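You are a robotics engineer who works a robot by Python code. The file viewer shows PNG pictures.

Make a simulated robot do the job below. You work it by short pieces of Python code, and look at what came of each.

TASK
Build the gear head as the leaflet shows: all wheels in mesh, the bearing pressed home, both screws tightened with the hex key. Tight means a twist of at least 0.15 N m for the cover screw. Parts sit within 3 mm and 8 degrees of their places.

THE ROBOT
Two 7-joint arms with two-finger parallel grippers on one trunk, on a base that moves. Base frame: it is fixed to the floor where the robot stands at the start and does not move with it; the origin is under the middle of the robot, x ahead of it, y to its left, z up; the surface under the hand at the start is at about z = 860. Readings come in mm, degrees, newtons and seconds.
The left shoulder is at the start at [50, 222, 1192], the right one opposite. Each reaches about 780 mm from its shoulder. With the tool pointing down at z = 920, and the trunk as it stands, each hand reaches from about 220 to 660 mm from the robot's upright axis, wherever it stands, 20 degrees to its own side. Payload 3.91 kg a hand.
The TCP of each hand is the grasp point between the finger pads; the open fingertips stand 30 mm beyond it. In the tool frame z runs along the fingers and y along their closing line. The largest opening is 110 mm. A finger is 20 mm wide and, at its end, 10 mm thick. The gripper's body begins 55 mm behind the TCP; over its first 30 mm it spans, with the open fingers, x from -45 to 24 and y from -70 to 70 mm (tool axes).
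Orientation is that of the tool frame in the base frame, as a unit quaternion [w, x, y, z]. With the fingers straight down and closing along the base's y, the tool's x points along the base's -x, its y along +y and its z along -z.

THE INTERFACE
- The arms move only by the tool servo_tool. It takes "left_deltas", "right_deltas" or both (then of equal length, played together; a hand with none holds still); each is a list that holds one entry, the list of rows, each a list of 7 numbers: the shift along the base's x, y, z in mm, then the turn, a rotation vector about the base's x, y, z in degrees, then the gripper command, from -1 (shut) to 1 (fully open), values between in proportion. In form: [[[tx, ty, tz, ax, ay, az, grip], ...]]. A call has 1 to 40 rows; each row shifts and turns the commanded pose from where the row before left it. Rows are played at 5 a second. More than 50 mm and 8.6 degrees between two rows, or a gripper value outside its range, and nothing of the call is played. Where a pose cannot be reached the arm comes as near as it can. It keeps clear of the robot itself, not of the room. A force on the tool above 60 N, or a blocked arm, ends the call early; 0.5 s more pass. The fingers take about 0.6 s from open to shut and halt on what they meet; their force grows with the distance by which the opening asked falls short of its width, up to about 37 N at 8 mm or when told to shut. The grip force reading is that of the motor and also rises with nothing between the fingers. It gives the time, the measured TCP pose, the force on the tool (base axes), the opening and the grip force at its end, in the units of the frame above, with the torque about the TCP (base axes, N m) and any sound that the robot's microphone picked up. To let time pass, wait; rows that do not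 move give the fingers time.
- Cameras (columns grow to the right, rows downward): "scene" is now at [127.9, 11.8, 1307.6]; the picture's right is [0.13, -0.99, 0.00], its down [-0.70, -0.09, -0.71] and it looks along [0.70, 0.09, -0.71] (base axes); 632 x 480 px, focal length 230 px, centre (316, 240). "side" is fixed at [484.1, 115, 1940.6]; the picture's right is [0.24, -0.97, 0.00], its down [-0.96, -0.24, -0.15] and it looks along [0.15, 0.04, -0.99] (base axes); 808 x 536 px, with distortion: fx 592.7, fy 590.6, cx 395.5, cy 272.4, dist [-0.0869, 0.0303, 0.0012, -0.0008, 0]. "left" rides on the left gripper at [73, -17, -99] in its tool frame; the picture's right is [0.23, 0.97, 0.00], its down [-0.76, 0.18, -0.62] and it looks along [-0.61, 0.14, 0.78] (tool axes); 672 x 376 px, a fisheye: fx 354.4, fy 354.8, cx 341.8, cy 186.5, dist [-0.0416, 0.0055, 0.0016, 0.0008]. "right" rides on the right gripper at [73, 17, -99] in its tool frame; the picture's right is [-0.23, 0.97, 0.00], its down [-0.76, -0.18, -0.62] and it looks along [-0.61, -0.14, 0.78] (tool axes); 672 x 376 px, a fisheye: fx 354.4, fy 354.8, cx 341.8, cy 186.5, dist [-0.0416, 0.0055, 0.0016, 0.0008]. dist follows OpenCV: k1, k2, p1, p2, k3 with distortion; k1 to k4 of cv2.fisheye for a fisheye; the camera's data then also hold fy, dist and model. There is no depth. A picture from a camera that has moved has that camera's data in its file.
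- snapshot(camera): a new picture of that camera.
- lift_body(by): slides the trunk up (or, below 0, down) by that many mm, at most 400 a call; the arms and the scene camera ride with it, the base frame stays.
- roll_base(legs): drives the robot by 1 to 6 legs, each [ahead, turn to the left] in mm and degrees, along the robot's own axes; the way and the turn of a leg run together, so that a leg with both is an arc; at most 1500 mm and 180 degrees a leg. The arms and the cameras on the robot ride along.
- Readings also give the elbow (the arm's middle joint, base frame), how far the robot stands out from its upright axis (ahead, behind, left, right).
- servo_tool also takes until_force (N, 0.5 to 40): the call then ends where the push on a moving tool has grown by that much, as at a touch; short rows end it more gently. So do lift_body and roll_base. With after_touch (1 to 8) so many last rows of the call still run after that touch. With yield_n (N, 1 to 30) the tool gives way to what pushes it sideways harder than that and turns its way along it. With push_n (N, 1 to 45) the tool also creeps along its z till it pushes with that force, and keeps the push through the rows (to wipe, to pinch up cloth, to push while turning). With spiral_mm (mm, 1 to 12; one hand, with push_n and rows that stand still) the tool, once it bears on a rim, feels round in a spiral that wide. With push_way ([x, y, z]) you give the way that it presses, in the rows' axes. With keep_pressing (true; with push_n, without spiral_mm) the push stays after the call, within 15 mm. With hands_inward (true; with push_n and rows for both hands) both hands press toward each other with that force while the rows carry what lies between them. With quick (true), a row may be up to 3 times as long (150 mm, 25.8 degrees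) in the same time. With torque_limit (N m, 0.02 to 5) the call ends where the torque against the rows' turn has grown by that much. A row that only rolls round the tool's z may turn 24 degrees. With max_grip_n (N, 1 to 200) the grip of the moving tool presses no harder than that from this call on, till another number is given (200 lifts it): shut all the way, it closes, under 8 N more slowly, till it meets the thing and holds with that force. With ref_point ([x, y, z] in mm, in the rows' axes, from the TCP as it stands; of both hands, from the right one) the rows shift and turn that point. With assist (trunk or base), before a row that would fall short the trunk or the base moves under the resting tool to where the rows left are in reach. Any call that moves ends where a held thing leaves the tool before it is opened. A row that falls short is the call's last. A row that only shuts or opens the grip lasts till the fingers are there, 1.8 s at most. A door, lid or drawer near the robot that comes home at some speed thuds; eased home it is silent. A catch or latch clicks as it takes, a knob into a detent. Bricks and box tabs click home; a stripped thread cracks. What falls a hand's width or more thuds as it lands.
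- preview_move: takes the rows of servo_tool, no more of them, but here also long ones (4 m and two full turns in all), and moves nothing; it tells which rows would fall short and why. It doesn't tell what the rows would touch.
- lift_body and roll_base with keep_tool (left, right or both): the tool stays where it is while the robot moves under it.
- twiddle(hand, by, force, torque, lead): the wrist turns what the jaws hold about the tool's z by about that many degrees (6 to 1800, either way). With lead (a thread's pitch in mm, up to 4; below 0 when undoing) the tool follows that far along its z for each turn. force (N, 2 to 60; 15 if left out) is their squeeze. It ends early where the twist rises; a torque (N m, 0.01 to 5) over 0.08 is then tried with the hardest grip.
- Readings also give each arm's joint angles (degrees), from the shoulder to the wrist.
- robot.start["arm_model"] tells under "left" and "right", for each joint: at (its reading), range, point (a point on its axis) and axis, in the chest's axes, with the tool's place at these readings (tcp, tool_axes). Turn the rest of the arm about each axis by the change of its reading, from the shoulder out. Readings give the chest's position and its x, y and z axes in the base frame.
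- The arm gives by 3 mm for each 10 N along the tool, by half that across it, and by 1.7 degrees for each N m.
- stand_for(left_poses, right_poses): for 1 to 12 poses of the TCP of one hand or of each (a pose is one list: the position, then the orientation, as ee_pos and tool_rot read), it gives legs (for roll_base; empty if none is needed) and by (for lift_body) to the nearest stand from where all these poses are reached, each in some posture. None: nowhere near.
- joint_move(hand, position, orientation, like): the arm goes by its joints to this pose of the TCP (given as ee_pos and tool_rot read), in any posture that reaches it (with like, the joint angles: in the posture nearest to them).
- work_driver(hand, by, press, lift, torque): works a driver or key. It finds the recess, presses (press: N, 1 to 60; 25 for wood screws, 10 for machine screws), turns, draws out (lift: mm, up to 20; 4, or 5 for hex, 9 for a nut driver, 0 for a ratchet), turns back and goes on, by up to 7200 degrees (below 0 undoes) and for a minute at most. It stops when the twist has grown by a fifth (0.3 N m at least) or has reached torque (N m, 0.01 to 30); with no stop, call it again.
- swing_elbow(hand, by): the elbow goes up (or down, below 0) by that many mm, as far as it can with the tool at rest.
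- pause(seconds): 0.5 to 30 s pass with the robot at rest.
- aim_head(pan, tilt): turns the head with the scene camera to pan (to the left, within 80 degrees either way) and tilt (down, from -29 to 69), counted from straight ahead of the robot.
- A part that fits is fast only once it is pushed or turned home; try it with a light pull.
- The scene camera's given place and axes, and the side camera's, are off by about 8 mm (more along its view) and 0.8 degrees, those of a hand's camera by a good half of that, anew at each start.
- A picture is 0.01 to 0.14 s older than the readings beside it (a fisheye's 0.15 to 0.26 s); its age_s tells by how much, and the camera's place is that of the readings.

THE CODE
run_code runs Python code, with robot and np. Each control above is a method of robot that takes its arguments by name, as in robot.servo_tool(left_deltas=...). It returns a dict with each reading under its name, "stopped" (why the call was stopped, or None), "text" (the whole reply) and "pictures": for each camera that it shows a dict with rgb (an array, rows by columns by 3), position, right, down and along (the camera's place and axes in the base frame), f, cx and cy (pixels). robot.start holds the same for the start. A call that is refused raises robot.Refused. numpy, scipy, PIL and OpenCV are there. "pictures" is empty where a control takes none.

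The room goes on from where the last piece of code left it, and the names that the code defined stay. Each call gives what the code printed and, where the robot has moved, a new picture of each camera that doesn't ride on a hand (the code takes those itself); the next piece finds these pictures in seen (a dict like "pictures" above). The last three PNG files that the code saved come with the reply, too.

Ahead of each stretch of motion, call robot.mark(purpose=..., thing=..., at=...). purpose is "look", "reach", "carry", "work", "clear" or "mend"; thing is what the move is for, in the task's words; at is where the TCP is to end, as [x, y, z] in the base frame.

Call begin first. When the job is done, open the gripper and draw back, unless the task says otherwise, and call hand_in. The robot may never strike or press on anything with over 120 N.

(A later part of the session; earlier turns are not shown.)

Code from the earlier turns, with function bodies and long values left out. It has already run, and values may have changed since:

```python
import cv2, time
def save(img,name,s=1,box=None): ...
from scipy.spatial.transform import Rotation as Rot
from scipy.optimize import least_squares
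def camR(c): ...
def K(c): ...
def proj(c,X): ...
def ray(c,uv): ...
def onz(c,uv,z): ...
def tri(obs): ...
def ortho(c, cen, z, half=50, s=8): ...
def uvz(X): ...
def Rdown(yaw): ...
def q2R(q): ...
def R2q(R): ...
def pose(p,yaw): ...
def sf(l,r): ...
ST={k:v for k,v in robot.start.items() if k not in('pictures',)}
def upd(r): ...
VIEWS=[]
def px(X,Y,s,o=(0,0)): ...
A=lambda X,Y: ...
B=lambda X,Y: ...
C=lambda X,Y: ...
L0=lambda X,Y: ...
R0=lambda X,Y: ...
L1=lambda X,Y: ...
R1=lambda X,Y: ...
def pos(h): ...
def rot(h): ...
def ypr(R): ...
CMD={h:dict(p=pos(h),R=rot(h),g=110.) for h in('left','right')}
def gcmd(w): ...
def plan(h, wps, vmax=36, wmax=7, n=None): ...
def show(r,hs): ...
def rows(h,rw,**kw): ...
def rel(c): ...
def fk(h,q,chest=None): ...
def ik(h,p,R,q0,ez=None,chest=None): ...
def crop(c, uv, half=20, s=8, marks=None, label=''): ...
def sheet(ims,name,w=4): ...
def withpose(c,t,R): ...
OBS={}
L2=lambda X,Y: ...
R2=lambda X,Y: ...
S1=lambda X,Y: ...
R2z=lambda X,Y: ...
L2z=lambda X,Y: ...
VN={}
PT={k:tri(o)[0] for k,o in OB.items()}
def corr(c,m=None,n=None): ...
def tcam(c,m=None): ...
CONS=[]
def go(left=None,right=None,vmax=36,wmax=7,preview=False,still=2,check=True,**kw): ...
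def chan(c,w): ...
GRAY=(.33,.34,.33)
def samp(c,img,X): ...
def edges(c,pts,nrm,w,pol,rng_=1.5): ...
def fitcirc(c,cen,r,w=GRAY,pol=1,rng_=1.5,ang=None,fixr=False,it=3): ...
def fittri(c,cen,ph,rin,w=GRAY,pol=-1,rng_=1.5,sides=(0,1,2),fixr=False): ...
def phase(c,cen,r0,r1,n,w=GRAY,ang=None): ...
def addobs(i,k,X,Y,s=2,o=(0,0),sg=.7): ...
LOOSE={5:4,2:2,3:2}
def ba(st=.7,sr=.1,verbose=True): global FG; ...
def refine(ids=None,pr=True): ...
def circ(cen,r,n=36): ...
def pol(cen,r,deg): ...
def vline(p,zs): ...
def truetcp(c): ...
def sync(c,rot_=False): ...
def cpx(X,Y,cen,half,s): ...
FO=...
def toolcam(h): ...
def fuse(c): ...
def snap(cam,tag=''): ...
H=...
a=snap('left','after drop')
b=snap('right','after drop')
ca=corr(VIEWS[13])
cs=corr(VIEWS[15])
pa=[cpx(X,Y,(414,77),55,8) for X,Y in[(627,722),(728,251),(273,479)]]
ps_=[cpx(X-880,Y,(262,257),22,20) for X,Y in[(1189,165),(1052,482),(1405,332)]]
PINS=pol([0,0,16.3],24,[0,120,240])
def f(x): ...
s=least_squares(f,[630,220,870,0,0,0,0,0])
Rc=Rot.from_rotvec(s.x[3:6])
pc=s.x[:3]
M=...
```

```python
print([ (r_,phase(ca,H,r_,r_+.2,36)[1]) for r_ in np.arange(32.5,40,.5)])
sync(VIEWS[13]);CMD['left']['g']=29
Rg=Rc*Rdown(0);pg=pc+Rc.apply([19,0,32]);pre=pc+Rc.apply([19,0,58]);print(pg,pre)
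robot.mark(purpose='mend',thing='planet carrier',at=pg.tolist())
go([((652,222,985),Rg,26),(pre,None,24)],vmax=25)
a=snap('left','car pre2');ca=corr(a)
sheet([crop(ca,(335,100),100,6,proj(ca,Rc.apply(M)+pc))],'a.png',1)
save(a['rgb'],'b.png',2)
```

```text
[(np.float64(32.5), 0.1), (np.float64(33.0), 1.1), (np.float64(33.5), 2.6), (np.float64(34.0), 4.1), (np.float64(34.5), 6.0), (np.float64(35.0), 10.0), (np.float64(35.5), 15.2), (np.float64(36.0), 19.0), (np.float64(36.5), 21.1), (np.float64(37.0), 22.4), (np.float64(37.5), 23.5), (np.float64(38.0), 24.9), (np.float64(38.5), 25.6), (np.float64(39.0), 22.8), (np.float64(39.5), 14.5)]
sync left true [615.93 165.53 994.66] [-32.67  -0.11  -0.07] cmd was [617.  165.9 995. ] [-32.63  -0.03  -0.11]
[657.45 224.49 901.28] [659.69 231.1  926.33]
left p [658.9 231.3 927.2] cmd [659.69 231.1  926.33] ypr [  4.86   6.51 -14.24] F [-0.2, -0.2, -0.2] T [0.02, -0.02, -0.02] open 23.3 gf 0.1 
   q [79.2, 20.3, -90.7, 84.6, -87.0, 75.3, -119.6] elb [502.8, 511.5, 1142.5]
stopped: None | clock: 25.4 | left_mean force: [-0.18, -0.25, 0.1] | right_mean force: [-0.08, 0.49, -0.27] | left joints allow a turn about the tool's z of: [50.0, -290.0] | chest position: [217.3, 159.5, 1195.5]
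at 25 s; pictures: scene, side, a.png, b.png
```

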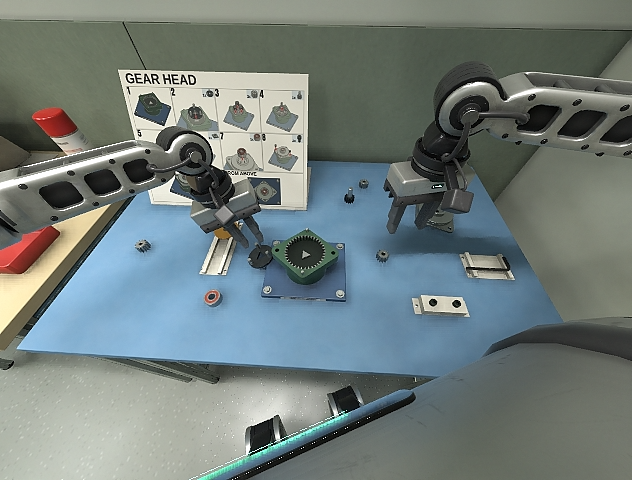

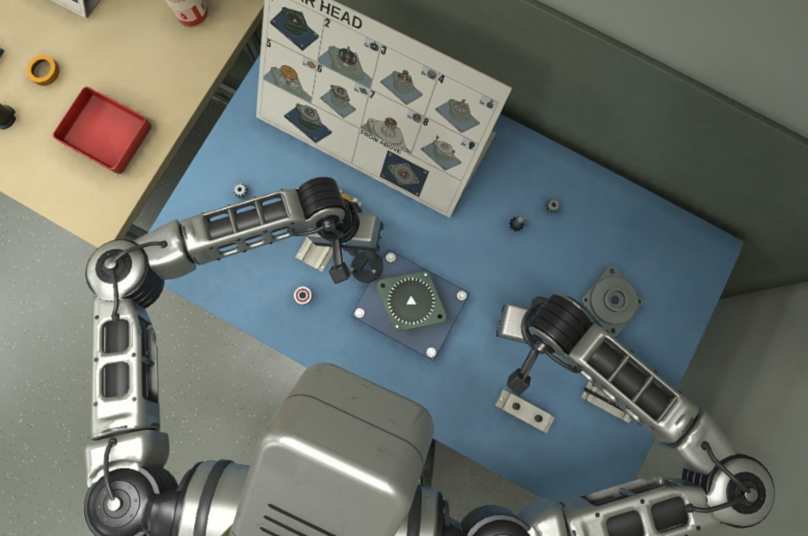

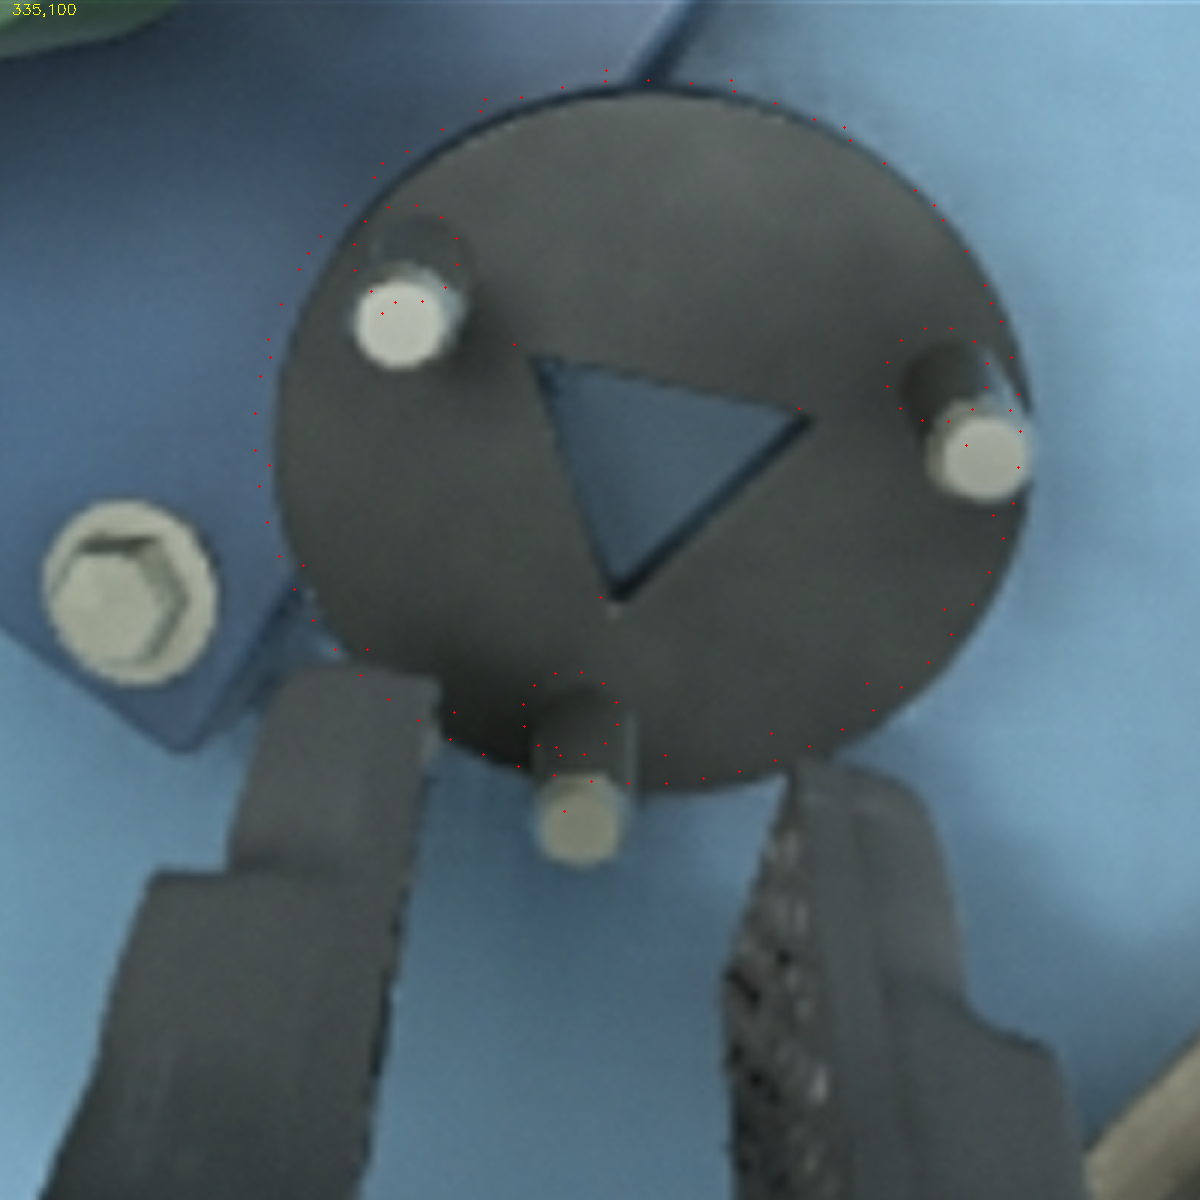

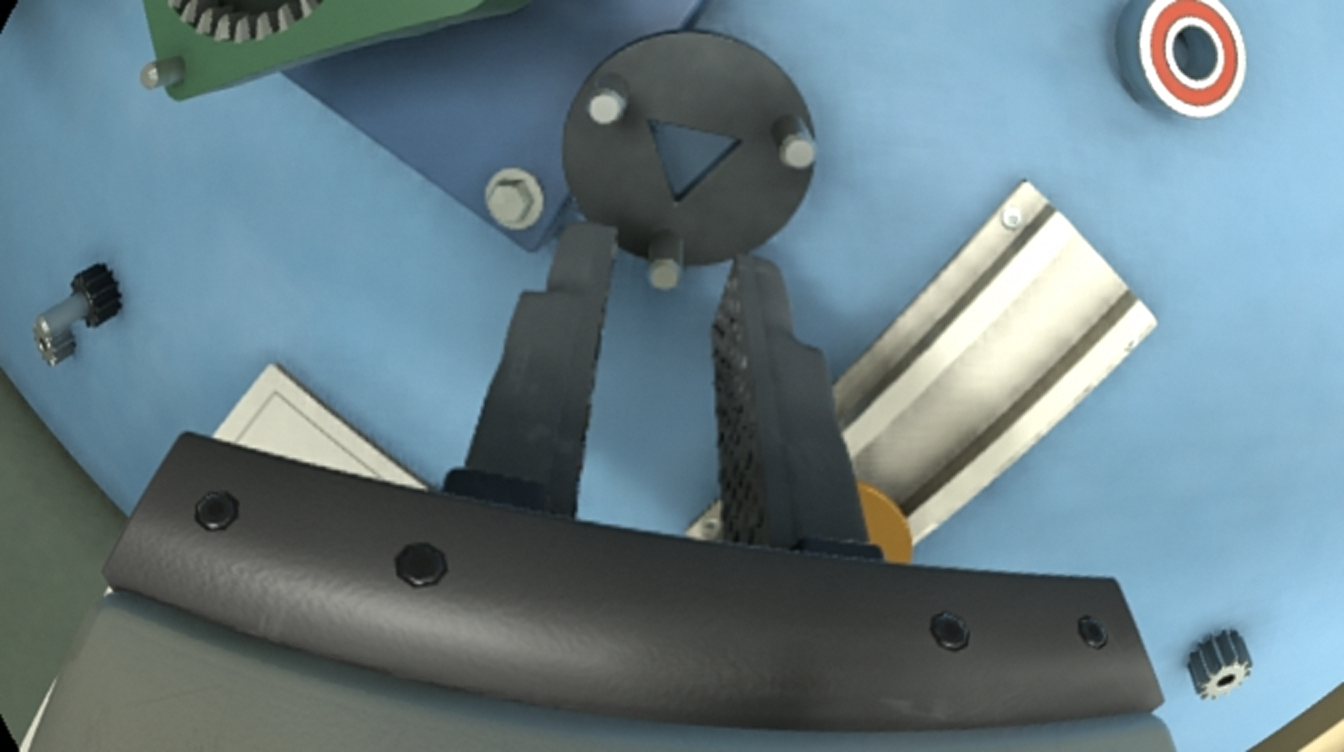

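```python
i=a['id']
for j,(X,Y) in enumerate([(579,829),(986,458),(399,324)]):
    k='c%d'%j;OBS[(i,k)]=(cpx(X,Y,(335,100),100,6),.25);OBS[(13,k)]=(pa[j],.25);OBS[(15,k)]=(ps_[j],.3);PT[k]=Rc.apply(PINS[j])+pc
OBS[(i,'bBL')]=(cpx(110,606,(335,100),100,6),.7)
for k,X,Y in[('dB',148,76),('sun',41,327),('bea',1196,52),('p1',1226,680)]: addobs(i,k,X,Y)
FO+=[('left',23.3,1,-1,cpx(442,681,(335,100),100,6)),('left',23.3,1,1,cpx(787,762,(335,100),100,6))]
D=lambda P,a,b:np.linalg.norm(P[a]-P[b])
CONS.append(lambda P:[(D(P,a,b)-41.57)/.1 for a,b in(('c0','c1'),('c1','c2'),('c0','c2'),('pinL','pinR'),('pinL','pinN'),('pinN','pinR'))])
ba(st=.6,verbose=False);refine([i]);ba(st=.6,verbose=9)
X=np.array([PT['c%d'%j] for j in range(3)]);Rc=Rot.align_vectors(X-X.mean(0),PINS-PINS.mean(0))[0];pc=X.mean(0)-Rc.apply(PINS.mean(0));print(pc,Rc.as_rotvec(degrees=True))
sync(a,True)
Rg=Rc*Rdown(0);pg=pc+Rc.apply([19.3,0,31.8])
robot.mark(purpose='mend',thing='planet carrier',at=pg.tolist())
go([(pg,Rg,18)],vmax=12,still=0)
rows('left',[[0,0,0,0,0,0,0]],max_grip_n=200)
go([(pg+Rc.apply([0,0,15]),None,None)],vmax=10)
a=snap('left','car lifted');ca=corr(a)
sheet([crop(ca,(335,120),110,6,proj(tcam(a),Rdown(0).apply(M-[19.3,0,31.8])))],'a.png',1)
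```

```text
16 bea (12.52, 0.062, 51) [-1.17  0.04]; 9 left n 7 rms 0.27 [ 0.04 -0.23  0.29 -0.03 -0.04  0.01] []
10 right n 6 rms 0.40 [ 0.4   0.42  0.03  0.04 -0.04 -0.08] [('tri', [-0.1, 0.9])]
11 left n 4 rms 0.18 [-0.06  0.01 -0.38  0.01  0.02 -0.01] []
13 left n 9 rms 0.30 [-0.95 -0.03  0.2   0.04 -0.1  -0.01] []
15 scene n 3 rms 0.11 [ 0.04  0.07  0.05  0.02 -0.01  0.01] []
16 left n 8 rms 0.36 [ 0.17 -0.63 -0.51  0.04  0.1  -0.08] []
finger rms 0.55 [ 9.47  0.6  30.02]
{'left': array([ 2.74, -0.22,  2.08,  0.44,  0.38, -0.25]), 'right': array([-2.93,  3.34,  7.69, -0.4 ,  0.4 ,  0.14]), 'scene': array([ 0.1 ,  1.02, -0.93, -0.65,  0.9 ,  0.77]), 'side': array([ 2.68,  0.78,  7.18, -0.26, -0.46, -0.03])}
cost 220.73252392778073 303
{'bBL': [664.4, 176.1, 871.9], 'bBR': [627.3, 35.0, 871.9], 'bFL': [551.4, 206.0, 871.9], 'bFR': [514.9, 64.1, 871.9], 'bea': [556.8, 313.0, 874.1], 'c0': [661.5, 221.6, 885.0], 'c1': [623.5, 238.5, 883.5], 'c2': [628.2, 198.3, 893.4], 'covF': [739.5, -223.5, 865.8], 'covL': [676.5, -189.0, 861.5], 'covN': [632.9, -248.7, 862.9], 'dB': [638.0, 107.8, 937.2], 'dF': [541.3, 132.9, 937.2], 'hL': [603.2, 173.7, 928.7], 'hR': [575.7, 67.1, 928.6], 'p1': [719.1, 481.7, 875.1], 'p2': [586.0, -53.1, 875.1], 'p3': [833.3, -91.5, 875.1], 'pinL': [664.8, 330.4, 891.3], 'pinN': [626.0, 315.8, 891.3], 'pinR': [658.2, 289.4, 891.3], 's1': [460.3, -102.6, 882.3], 's2': [449.0, -145.2, 882.7], 'sun': [781.7, -33.2, 902.0], 'tri': [589.5, 120.4, 917.8], 'was': [730.0, 292.6, 871.9]}
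[636.58 215.47 871.51] [-14.09   4.87   5.86]
sync left true [659.21 231.22 926.71] [  4.81   6.56 -14.17] cmd was [659.69 231.1  926.33] [  5.04   6.4  -14.23]
left p [658.3 226.3 900. ] cmd [657.98 225.07 900.38] ypr [  5.32   5.73 -13.78] F [0.2, 0.0, 0.1] T [-0.02, 0.03, -0.02] open 18.7 gf 0.1 
   q [76.8, 19.1, -92.4, 83.4, -90.0, 72.5, -119.0] elb [504.6, 504.1, 1128.5]
stopped: None | clock: 26.7 | left joints allow a turn about the tool's z of: [50.0, -290.0] | chest position: [217.3, 159.6, 1195.5]
left p [658.  226.  900.3] cmd [657.98 225.07 900.38] ypr [  5.27   5.15 -13.93] F [0.0, 0.7, 0.6] T [0.01, 0.05, 0.0] open 7.0 gf 36.7 
   q [76.8, 19.3, -92.4, 83.9, -90.4, 72.1, -118.7] elb [502.5, 503.4, 1127.1]
stopped: None | clock: 27.3 | left_mean force: [0.24, 0.16, 0.46] | right_mean force: [0.18, 0.05, 0.07] | left joints allow a turn about the tool's z of: [50.0, -290.0] | chest position: [217.3, 159.6, 1195.5]
left p [660.4 230.6 915.3] cmd [659.05 228.78 914.88] ypr [  5.27   5.15 -13.93] F [-0.5, 0.4, -2.1] T [-0.02, -0.03, -0.01] open 7.0 gf 36.8 
   q [78.2, 20.1, -91.5, 84.8, -89.3, 73.5, -118.7] elb [500.8, 507.8, 1136.7]
stopped: None | clock: 28.6 | left_mean force: [-0.02, 0.5, -1.52] | right_mean force: [0.15, 0.51, -0.23] | left joints allow a turn about the tool's z of: [50.0, -290.0] | chest position: [217.4, 159.6, 1195.5]
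at 29 s; pictures: scene, side, a.png
```

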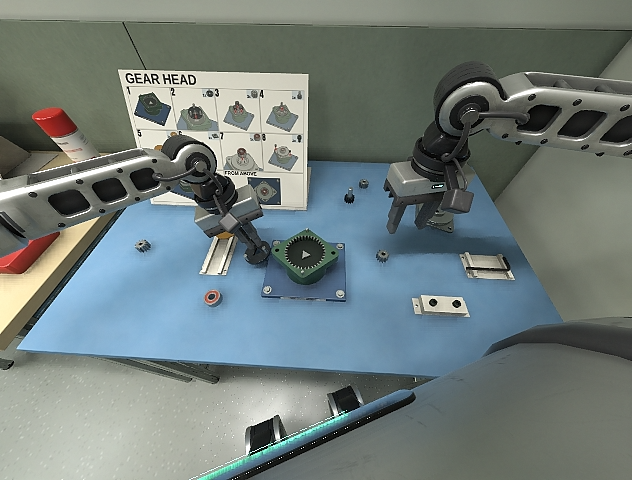

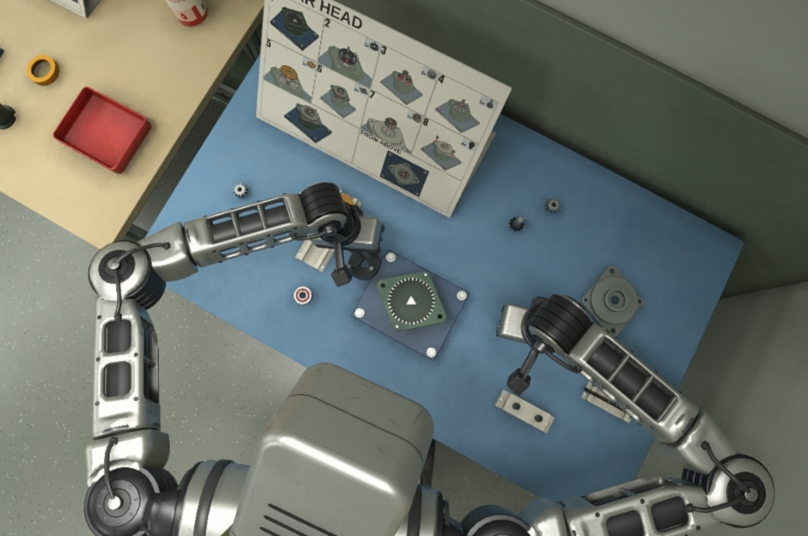

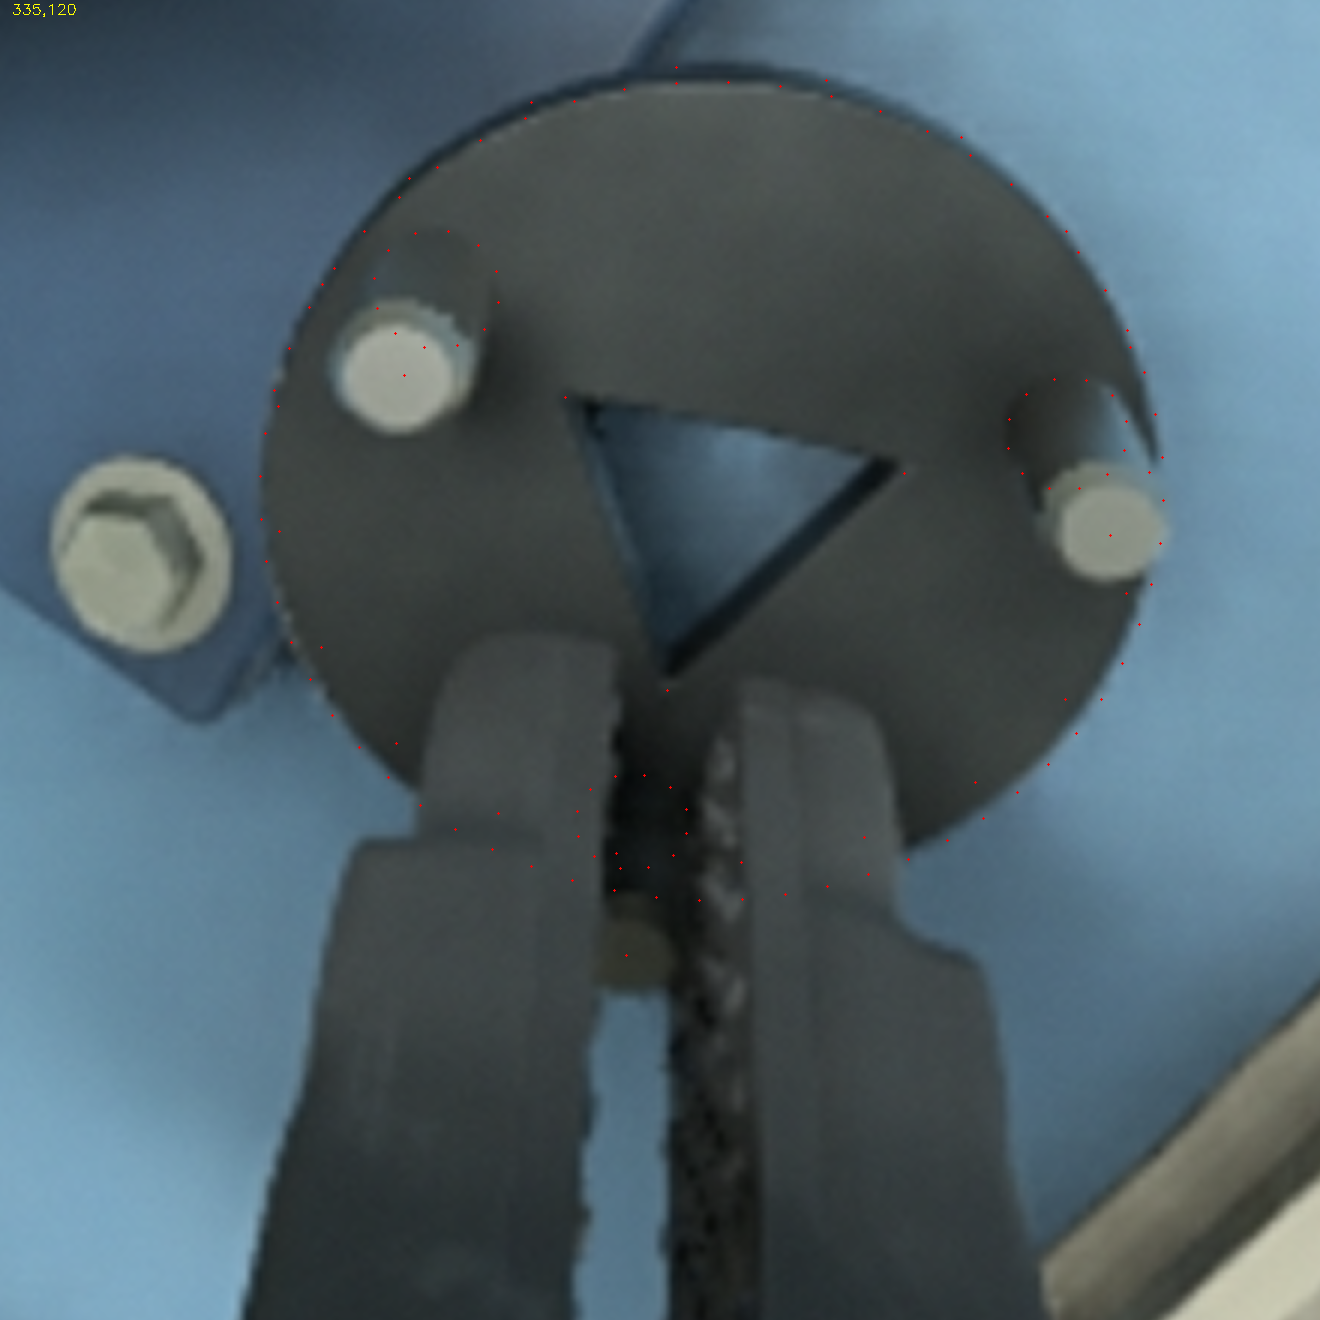

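```python
H=(PT['hL']+PT['hR'])/2;H[:2]=(H[:2]+PT['tri'][:2])/2
tg=pol([H[0],H[1],968],19.3,15.4)[0]
robot.mark(purpose='carry',thing='planet carrier',at=tg.tolist())
go([((662,236,975),None,None),((645,200,1002),12,None),(tg+[0,0,26],15.4,None),(tg,None,None)],vmax=26)
a=snap('left','car over');b=snap('right','car over');print(a['id'])
sheet([crop(a,(335,120),110,6,proj(tcam(a),Rdown(0).apply(M-[19.3,0,31.8])))],'a.png',1)
save(np.vstack([a['rgb'],b['rgb']]),'c.png',2)
```

```text
left p [609.1 126.1 968.9] cmd [608.09 125.49 968.  ] ypr [15.4  -0.13  0.1 ] F [-0.4, -0.1, -2.1] T [0.02, -0.03, 0.0] open 7.0 gf 36.6 
   q [88.0, -0.8, -94.8, 85.7, -91.8, 85.2, -85.7] elb [533.9, 402.6, 1182.4]
stopped: None | clock: 31.3 | left_mean force: [0.13, 0.24, -1.74] | right_mean force: [-0.11, -0.21, 0.19] | left joints allow a turn about the tool's z of: [80.0, -260.0] | chest position: [217.3, 159.5, 1195.5]
18
at 31 s; pictures: scene, side, a.png, c.png
```

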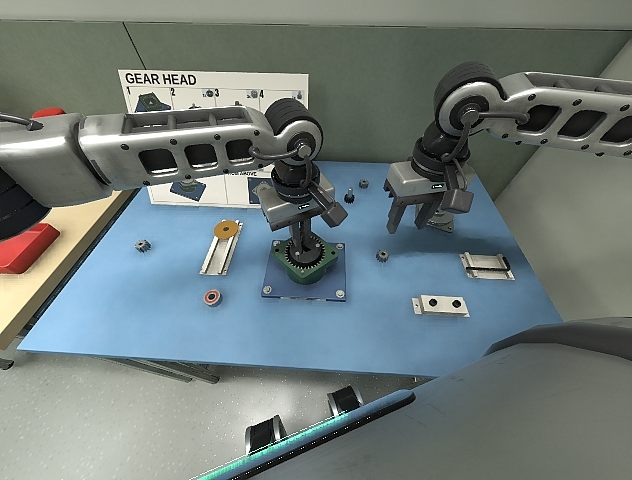

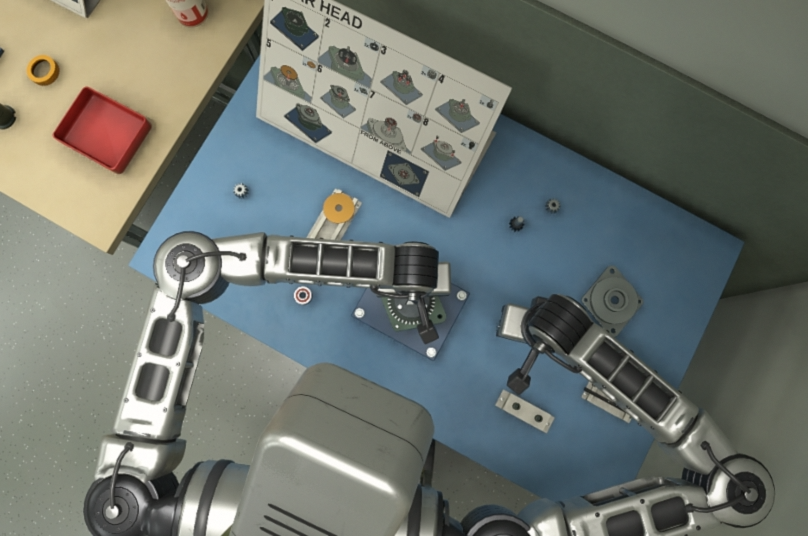

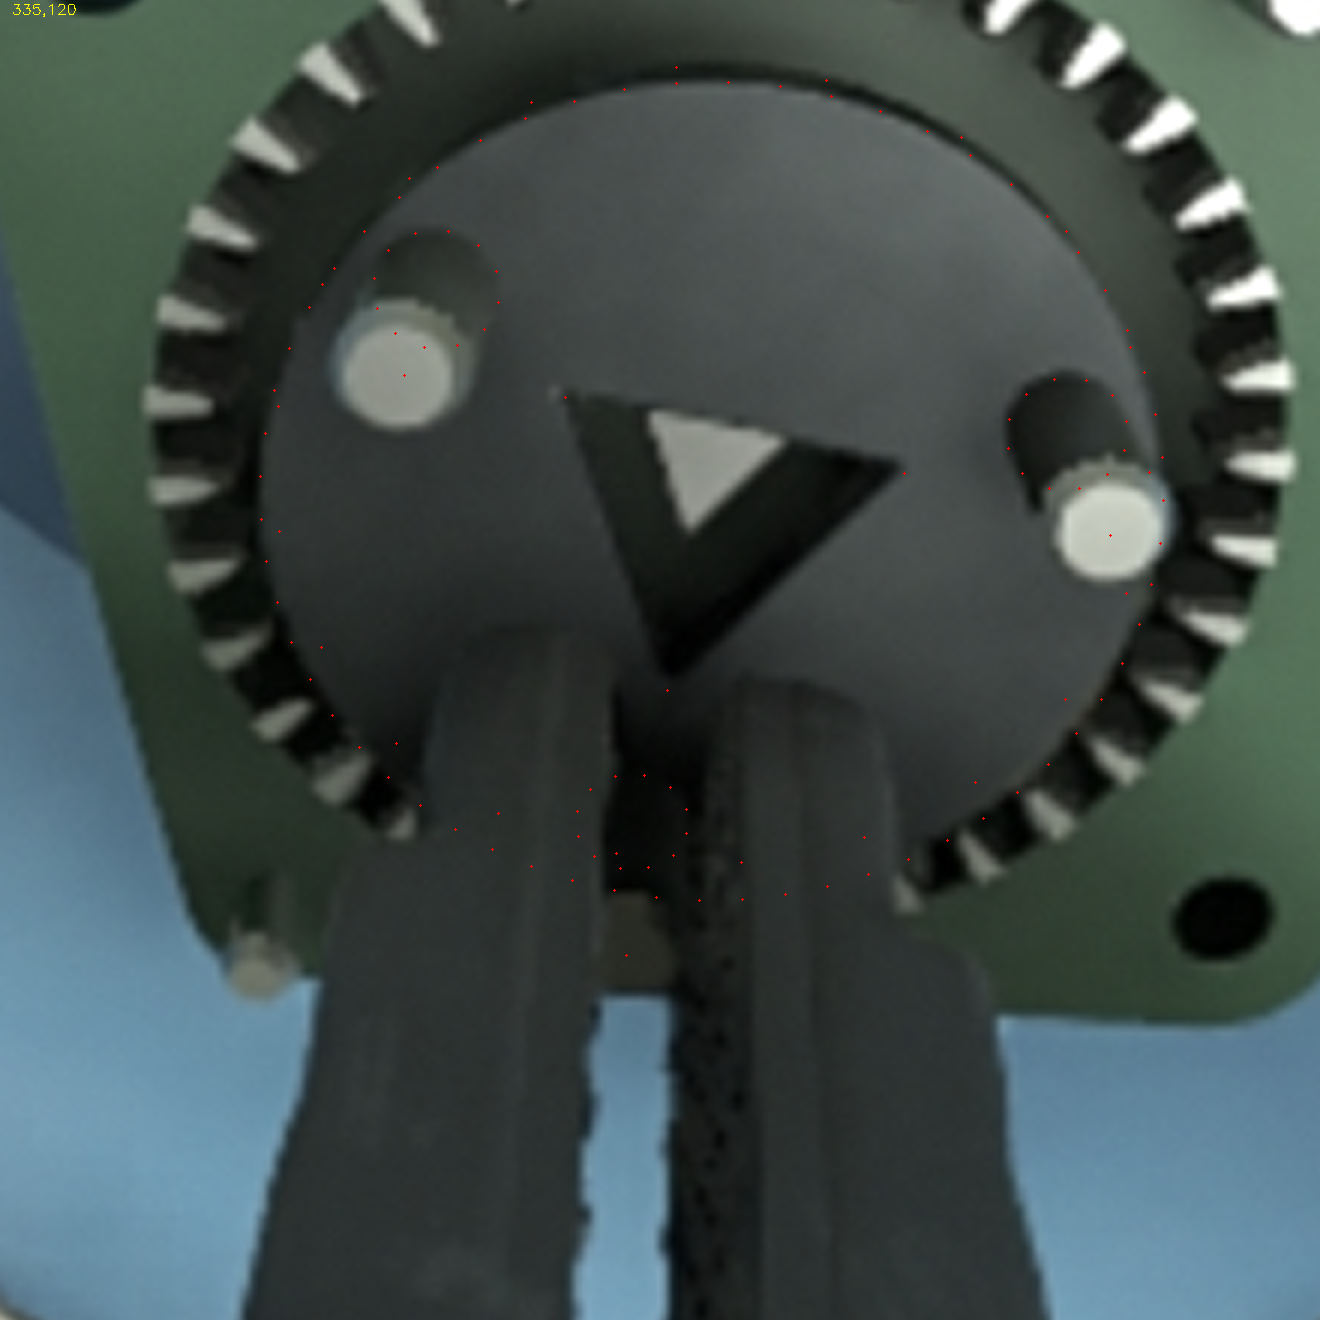

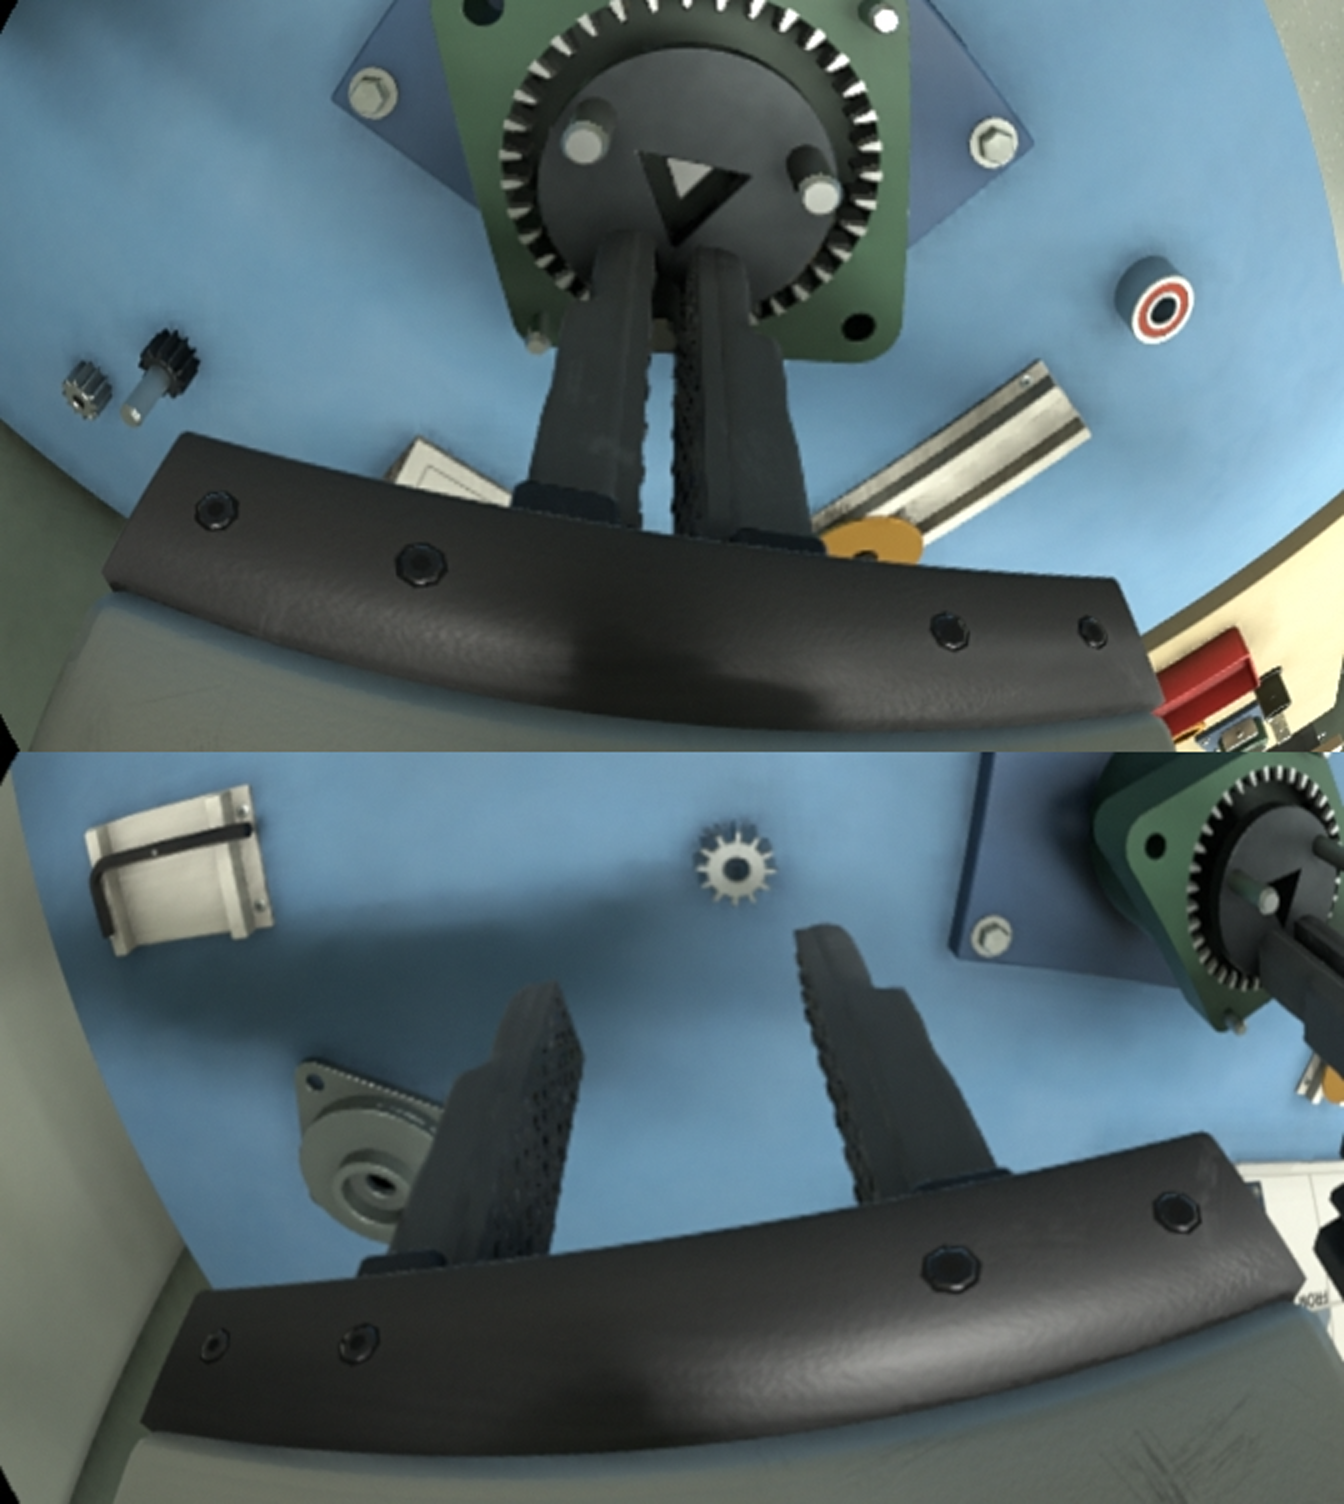

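```python
i=18
for k,X,Y in[('hL',1222,918),('dB',255,976)]: OBS[(i,k)]=(cpx(X,Y,(335,120),110,6),.4)
for k,X,Y in[('dF',886,20),('hR',482,6),('bBR',367,98),('bFL',998,146),('bea',1163,309),('sun',131,415),('p3',75,399)]: addobs(i,k,X,Y)
for k,X,Y in[('p2',736,869),('hR',1155,846),('bBR',993,937),('dB',1240,1028),('covN',314,1082)]: addobs(19,k,X,Y-752)
GRN=(-.5,1,-.5)
ba(st=.6,verbose=False);refine([18,19])
PT['ring']=H.copy()
def ringobs(j,sg=.2,ang=None):
    c=corr(VIEWS[j]);o=fitcirc(c,PT['ring'],39,GRN,1,1.5,ang=ang);print(j,'ring',o,phase(c,o[0],36.5,38.5,36));OBS[(j,'ring')]=(proj(c,o[0])[0],sg)
for j in(5,6,10,13,18): ringobs(j,.4)
CONS.append(lambda P:np.r_[(P['ring']-(P['hL']+P['hR'])/2)/.05,(P['ring']-P['tri'])[:2]/.1,(P['ring']-(P['dB']+P['dF'])/2)[:2]/.05])
ba(st=.6,verbose=9)
ca=corr(VIEWS[18]);cb=corr(VIEWS[19]);p,R=truetcp(VIEWS[18]);print(p,ypr(R))
pa_=[cpx(X,Y,(335,120),110,6) for X,Y in[(1109,532),(397,377)]]
def f(x):
    Rx=Rot.from_rotvec(x[3:6],degrees=True);X=Rx.apply(PINS)+x[:3]
    return np.r_[(proj(ca,X[1:])-pa_).ravel()/.2,(proj(cb,X[2])[0]-px(1269,901-752,2))/.5,x[3:5]/.5,(proj(ca,X[0])[0]-cpx(626,953,(335,120),110,6))/.7]
s=least_squares(f,[*H[:2],936,0,0,15]);print(s.x,s.fun)
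print(fitcirc(ca,s.x[:3],30,GRAY,-1,1),fittri(ca,s.x[:3],15.4,6.5,GRAY,1,1))
print(fittri(ca,PT['tri'],15.4,5.2,GRAY,-1,1,sides=(0,2),fixr=True))
```

```text
18 hL (4.08, 0.092, 60) [0.16 0.28]; 18 bea (12.62, 0.174, 60) [0.19 0.4 ]; 18 p3 (3.48, 0.2, 60) [1.54 0.67]; 19 p2 (4.27, 0.08, 60) [0.1  0.04]; 19 hR (3.96, 0.047, 60) [0.06 0.02]; 5 ring (array([589.26, 119.87, 928.67]), 39.59, 0.156, 51) (0.55, 18.6)
6 ring (array([589.26, 120.44, 928.67]), 39.45, 0.235, 51) (0.48, 33.9)
10 ring (array([589.99, 120.66, 928.67]), 39.72, 0.268, 57) (0.4, 24.5)
13 ring (array([589.27, 120.34, 928.67]), 39.53, 0.233, 55) (0.39, 23.8)
18 ring (array([589.07, 120.68, 928.67]), 39.51, 0.174, 42) (0.4, 28.9)
9 left n 7 rms 0.33 [-0.05 -0.08  0.3  -0.03 -0.04  0.01] []
10 right n 7 rms 0.35 [ 0.29  0.4   0.26  0.05 -0.06 -0.05] [('tri', [-0.1, 1.0])]
11 left n 4 rms 0.17 [-0.11  0.16 -0.34  0.02  0.02 -0.  ] []
13 left n 10 rms 0.25 [-1.04  0.3   0.06  0.02 -0.12 -0.05] []
15 scene n 3 rms 0.11 [ 0.06  0.05  0.07  0.01 -0.02  0.  ] []
16 left n 8 rms 0.41 [ 0.07 -0.52 -0.41  0.01  0.12 -0.08] []
18 left n 10 rms 0.50 [ 0.16 -1.18 -0.65  0.03 -0.01 -0.08] []
19 right n 5 rms 0.18 [ 0.49  0.38  0.37  0.06 -0.05  0.  ] []
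finger rms 0.55 [ 9.49  0.63 30.02]
{'left': array([ 2.48, -0.27,  1.72,  0.35,  0.42, -0.24]), 'right': array([-3.01,  3.06,  7.37, -0.48,  0.43,  0.16]), 'scene': array([-0.34,  1.19, -1.24, -0.61,  0.93,  0.75]), 'side': array([ 2.22,  0.99,  6.96, -0.26, -0.44, -0.02])}
cost 256.9072777178782 345
{'bBL': [664.1, 176.3, 872.8], 'bBR': [627.5, 35.1, 872.8], 'bFL': [551.2, 206.6, 872.8], 'bFR': [514.5, 64.4, 872.8], 'bea': [556.7, 313.1, 874.2], 'c0': [661.4, 221.6, 885.5], 'c1': [623.4, 238.5, 884.0], 'c2': [628.0, 198.3, 894.0], 'covF': [739.3, -223.3, 866.4], 'covL': [676.4, -188.8, 862.0], 'covN': [632.7, -248.5, 863.5], 'dB': [637.8, 107.9, 938.1], 'dF': [540.7, 133.2, 938.1], 'hL': [603.0, 173.8, 929.0], 'hR': [575.5, 67.3, 929.0], 'p1': [719.0, 481.9, 875.5], 'p2': [585.9, -53.0, 875.4], 'p3': [832.8, -91.6, 875.4], 'pinL': [664.6, 330.4, 891.7], 'pinN': [625.8, 315.8, 891.8], 'pinR': [658.0, 289.4, 891.8], 'ring': [589.2, 120.5, 929.0], 's1': [460.2, -102.4, 882.7], 's2': [448.9, -145.0, 883.1], 'sun': [781.6, -33.0, 902.1], 'tri': [589.3, 120.5, 918.3], 'was': [729.8, 292.6, 872.5]}
[609.52 125.76 967.55] [15.26 -0.13  0.13]
[590.74 120.61 935.95   0.52   0.16  15.88] [-0.81 -0.23  0.73 -0.5   1.54  2.3   1.03  0.31  0.27  0.27]
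(array([590.82, 120.54, 935.95]), 29.85, 0.105, 46) (array([590.46, 120.4 ,  16.09,   6.69]), np.float64(0.06717402528837724))
(array([589.28, 120.72,  14.29,   5.2 ]), np.float64(0.054893207141684996))
at 31 s; pictures: none, as the robot has not moved
```

```python
sync(VIEWS[18],True);H=PT['ring'].copy()
robot.mark(purpose='carry',thing='planet carrier',at=[608,125.6,950])
rows('left',[[-1,0,-3,0,0,-.3],[-.45,-.15,-5,0,0,-.2],[0,0,-3,0,0,0],[0]*6,[0]*6])
a=snap('left','car near')
def track(c,prev,keys=None,sg=None,hw=7):
    # carry observations over from an earlier view by matching plane patches
    cp=corr(VIEWS[prev]);cn=corr(c);out=[]
    for (j,k) in list(OBS):
        if j!=prev or k in('ring','tri') or(keys and k not in keys): continue
        X=onz(cp,OBS[(j,k)][0],PT[k][2])[0];uv=proj(cn,X)[0]
        if not(8<uv[0]<664 and 8<uv[1]<368): continue
        T=ortho(cp,X,X[2],hw,8);I=ortho(cn,X,X[2],hw+4,8);m=cv2.matchTemplate(I,T,cv2.TM_CCOEFF_NORMED);_,v,_,l=cv2.minMaxLoc(m)
        if v>.85: OBS[(c['id'],k)]=(proj(cn,X+[-(l[1]-32)/8,-(l[0]-32)/8,0])[0],max(OBS[(j,k)][1],.5));out.append(k)
    print('tracked',out)
def locate(c,prev,keys=None,ring=True):
    track(c,prev,keys);ba(st=.6,verbose=False);refine([c['id']],pr=False)
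    if ring: ringobs(c['id'],.4)
    ba(st=.6,verbose=False);cc=corr(c)
    print({k:(proj(cc,PT[k])[0]-OBS[(j,k)][0]).round(1).tolist() for j,k in OBS if j==c['id']},VN[c['id']]);p,R=truetcp(c);print('true tcp',p,ypr(R));return cc
ca=locate(a,18);p,R=truetcp(a);z=p[2]-31.6
print(fitcirc(ca,[*H[:2],z],30,GRAY,-1,1),fittri(ca,[*H[:2],z],15.4,6.7,GRAY,1,.7),fittri(ca,PT['tri'],15.4,5.2,GRAY,-1,1,sides=(0,2),fixr=True),PT['ring'])
sheet([crop(a,(335,120),110,6)],'a.png',1)
```

```text
sync left true [609.52 125.76 967.55] [15.26 -0.13  0.13] cmd was [608.09 125.49 968.  ] [15.4  0.   0. ]
left p [609.1 126.5 958.1] cmd [608.07 125.61 956.55] ypr [15.4  -0.13  0.1 ] F [-1.1, 0.1, -1.8] T [0.03, -0.03, 0.0] open 7.0 gf 37.2 
   q [87.0, -0.9, -95.7, 85.7, -92.7, 84.2, -85.6] elb [532.6, 403.9, 1176.7]
stopped: None | clock: 32.4 | left_mean force: [0.18, 0.21, -1.46] | right_mean force: [-0.04, 0.38, 0.08] | left joints allow a turn about the tool's z of: [80.0, -260.0] | chest position: [217.3, 159.6, 1195.5]
tracked ['hL', 'dB', 'bBR', 'bFL', 'bea', 'sun', 'p3']
20 ring (array([589.47, 121.17, 929.35]), 39.55, 0.219, 47) (0.52, 28.2)
{'hL': [-0.1, -0.1], 'dB': [0.4, 0.7], 'bBR': [0.7, -1.0], 'bFL': [-0.3, -0.3], 'bea': [0.1, 0.1], 'sun': [-0.3, 0.0], 'p3': [0.0, 0.1], 'ring': [-0.3, -0.4]} [-0.41 -1.58 -0.62 -0.05  0.04 -0.06]
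true tcp [608.05 125.22 956.89] [15.28 -0.07  0.04]
(array([589.18, 119.86, 925.29]), 29.75, 0.124, 48) (array([589.79, 120.04,  16.04,   6.26]), np.float64(0.06710422583351239)) (array([589.4 , 120.77,  14.99,   5.2 ]), np.float64(0.05016128959971722)) [589.33 120.72 929.39]
at 32 s; pictures: scene, side, a.png
```

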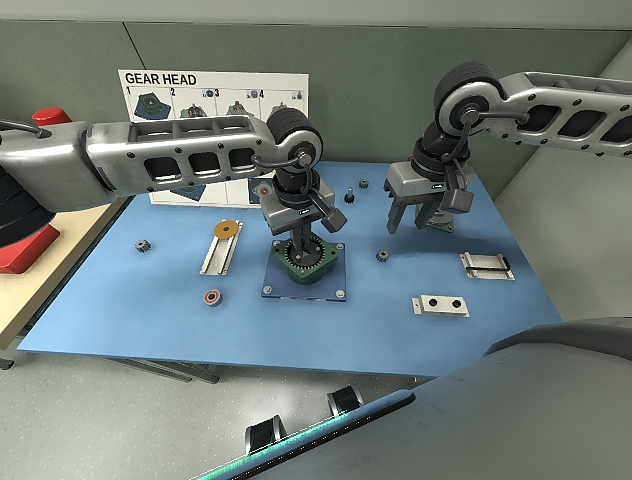

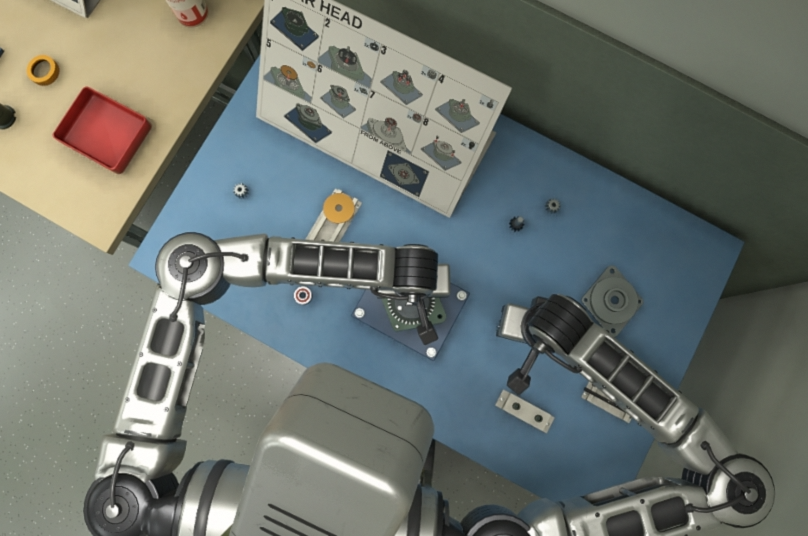

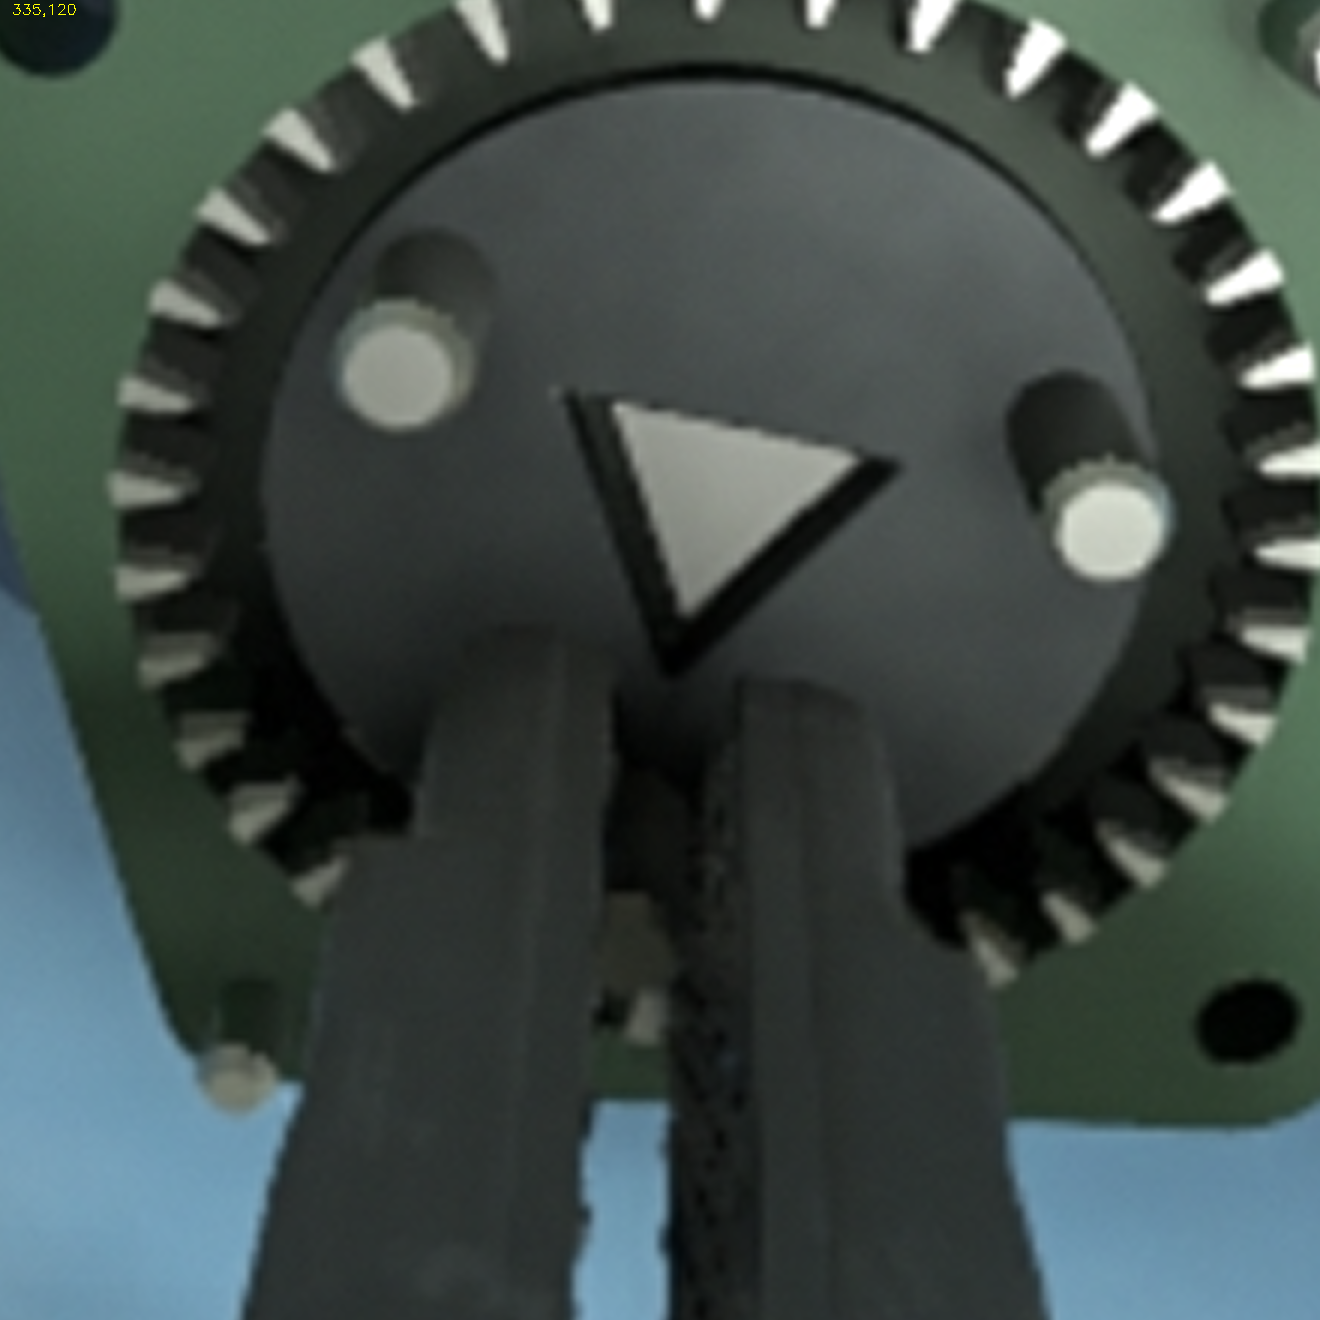

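```python
sync(VIEWS[20],True)
rows('left',[[0,.75,-.6,0,0,-.4]]+[[0,0,-.9,0,0,0]]*9+[[0]*6]*2,until_force=4)
a=snap('left','car in');b=snap('right')
ca=locate(a,20);p,R=truetcp(a);z=p[2]-31.6
print(fitcirc(ca,[*H[:2],z],30,GRAY,-1,1))
sheet([crop(a,(335,120),110,4),crop(b,(617,70),55,8)],'a.png',2)
```

```text
sync left true [608.05 125.22 956.89] [15.28 -0.07  0.04] cmd was [608.07 125.61 956.55] [14.76 -0.13  0.13]
left p [606.5 126.6 951.8] cmd [606.5 126.6 951.8] ypr [14.93 -0.14  0.21] F [0.7, -0.9, -1.2] T [0.0, -0.05, -0.02] open 7.0 gf 36.7 
   q [86.5, -0.9, -96.2, 85.8, -93.2, 83.7, -85.9] elb [530.8, 400.8, 1171.6]
stopped: stopped in row 9 (left hand): the force on the tool changed by as much as was asked; the commanded pose now lies on the row's line, as far along as the tool got | clock: 34.8 | left joints allow a turn about the tool's z of: [80.0, -260.0] | chest position: [217.4, 159.5, 1195.4] | stopped in row 9 (left hand): the force on the tool changed by as much as was asked; the commanded pose now lies on the row's line, as far along as the tool got
tracked ['hL', 'dB', 'bBR', 'bFL', 'bea', 'sun', 'p3']
21 ring (array([589.24, 121.08, 929.52]), 39.45, 0.229, 50) (0.59, 27.9)
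{'hL': [0.0, 0.1], 'dB': [0.1, 0.5], 'bBR': [0.6, -0.9], 'bFL': [-0.2, -0.2], 'bea': [-0.1, -0.0], 'sun': [-0.2, -0.1], 'p3': [0.0, -0.0], 'ring': [-0.3, -0.2]} [ 0.09 -0.86 -0.3  -0.07  0.01 -0.07]
true tcp [607.05 125.75 951.55] [14.85 -0.12  0.08]
(array([588.09, 120.54, 919.95]), 29.71, 0.113, 47)
at 35 s; pictures: scene, side, a.png
```

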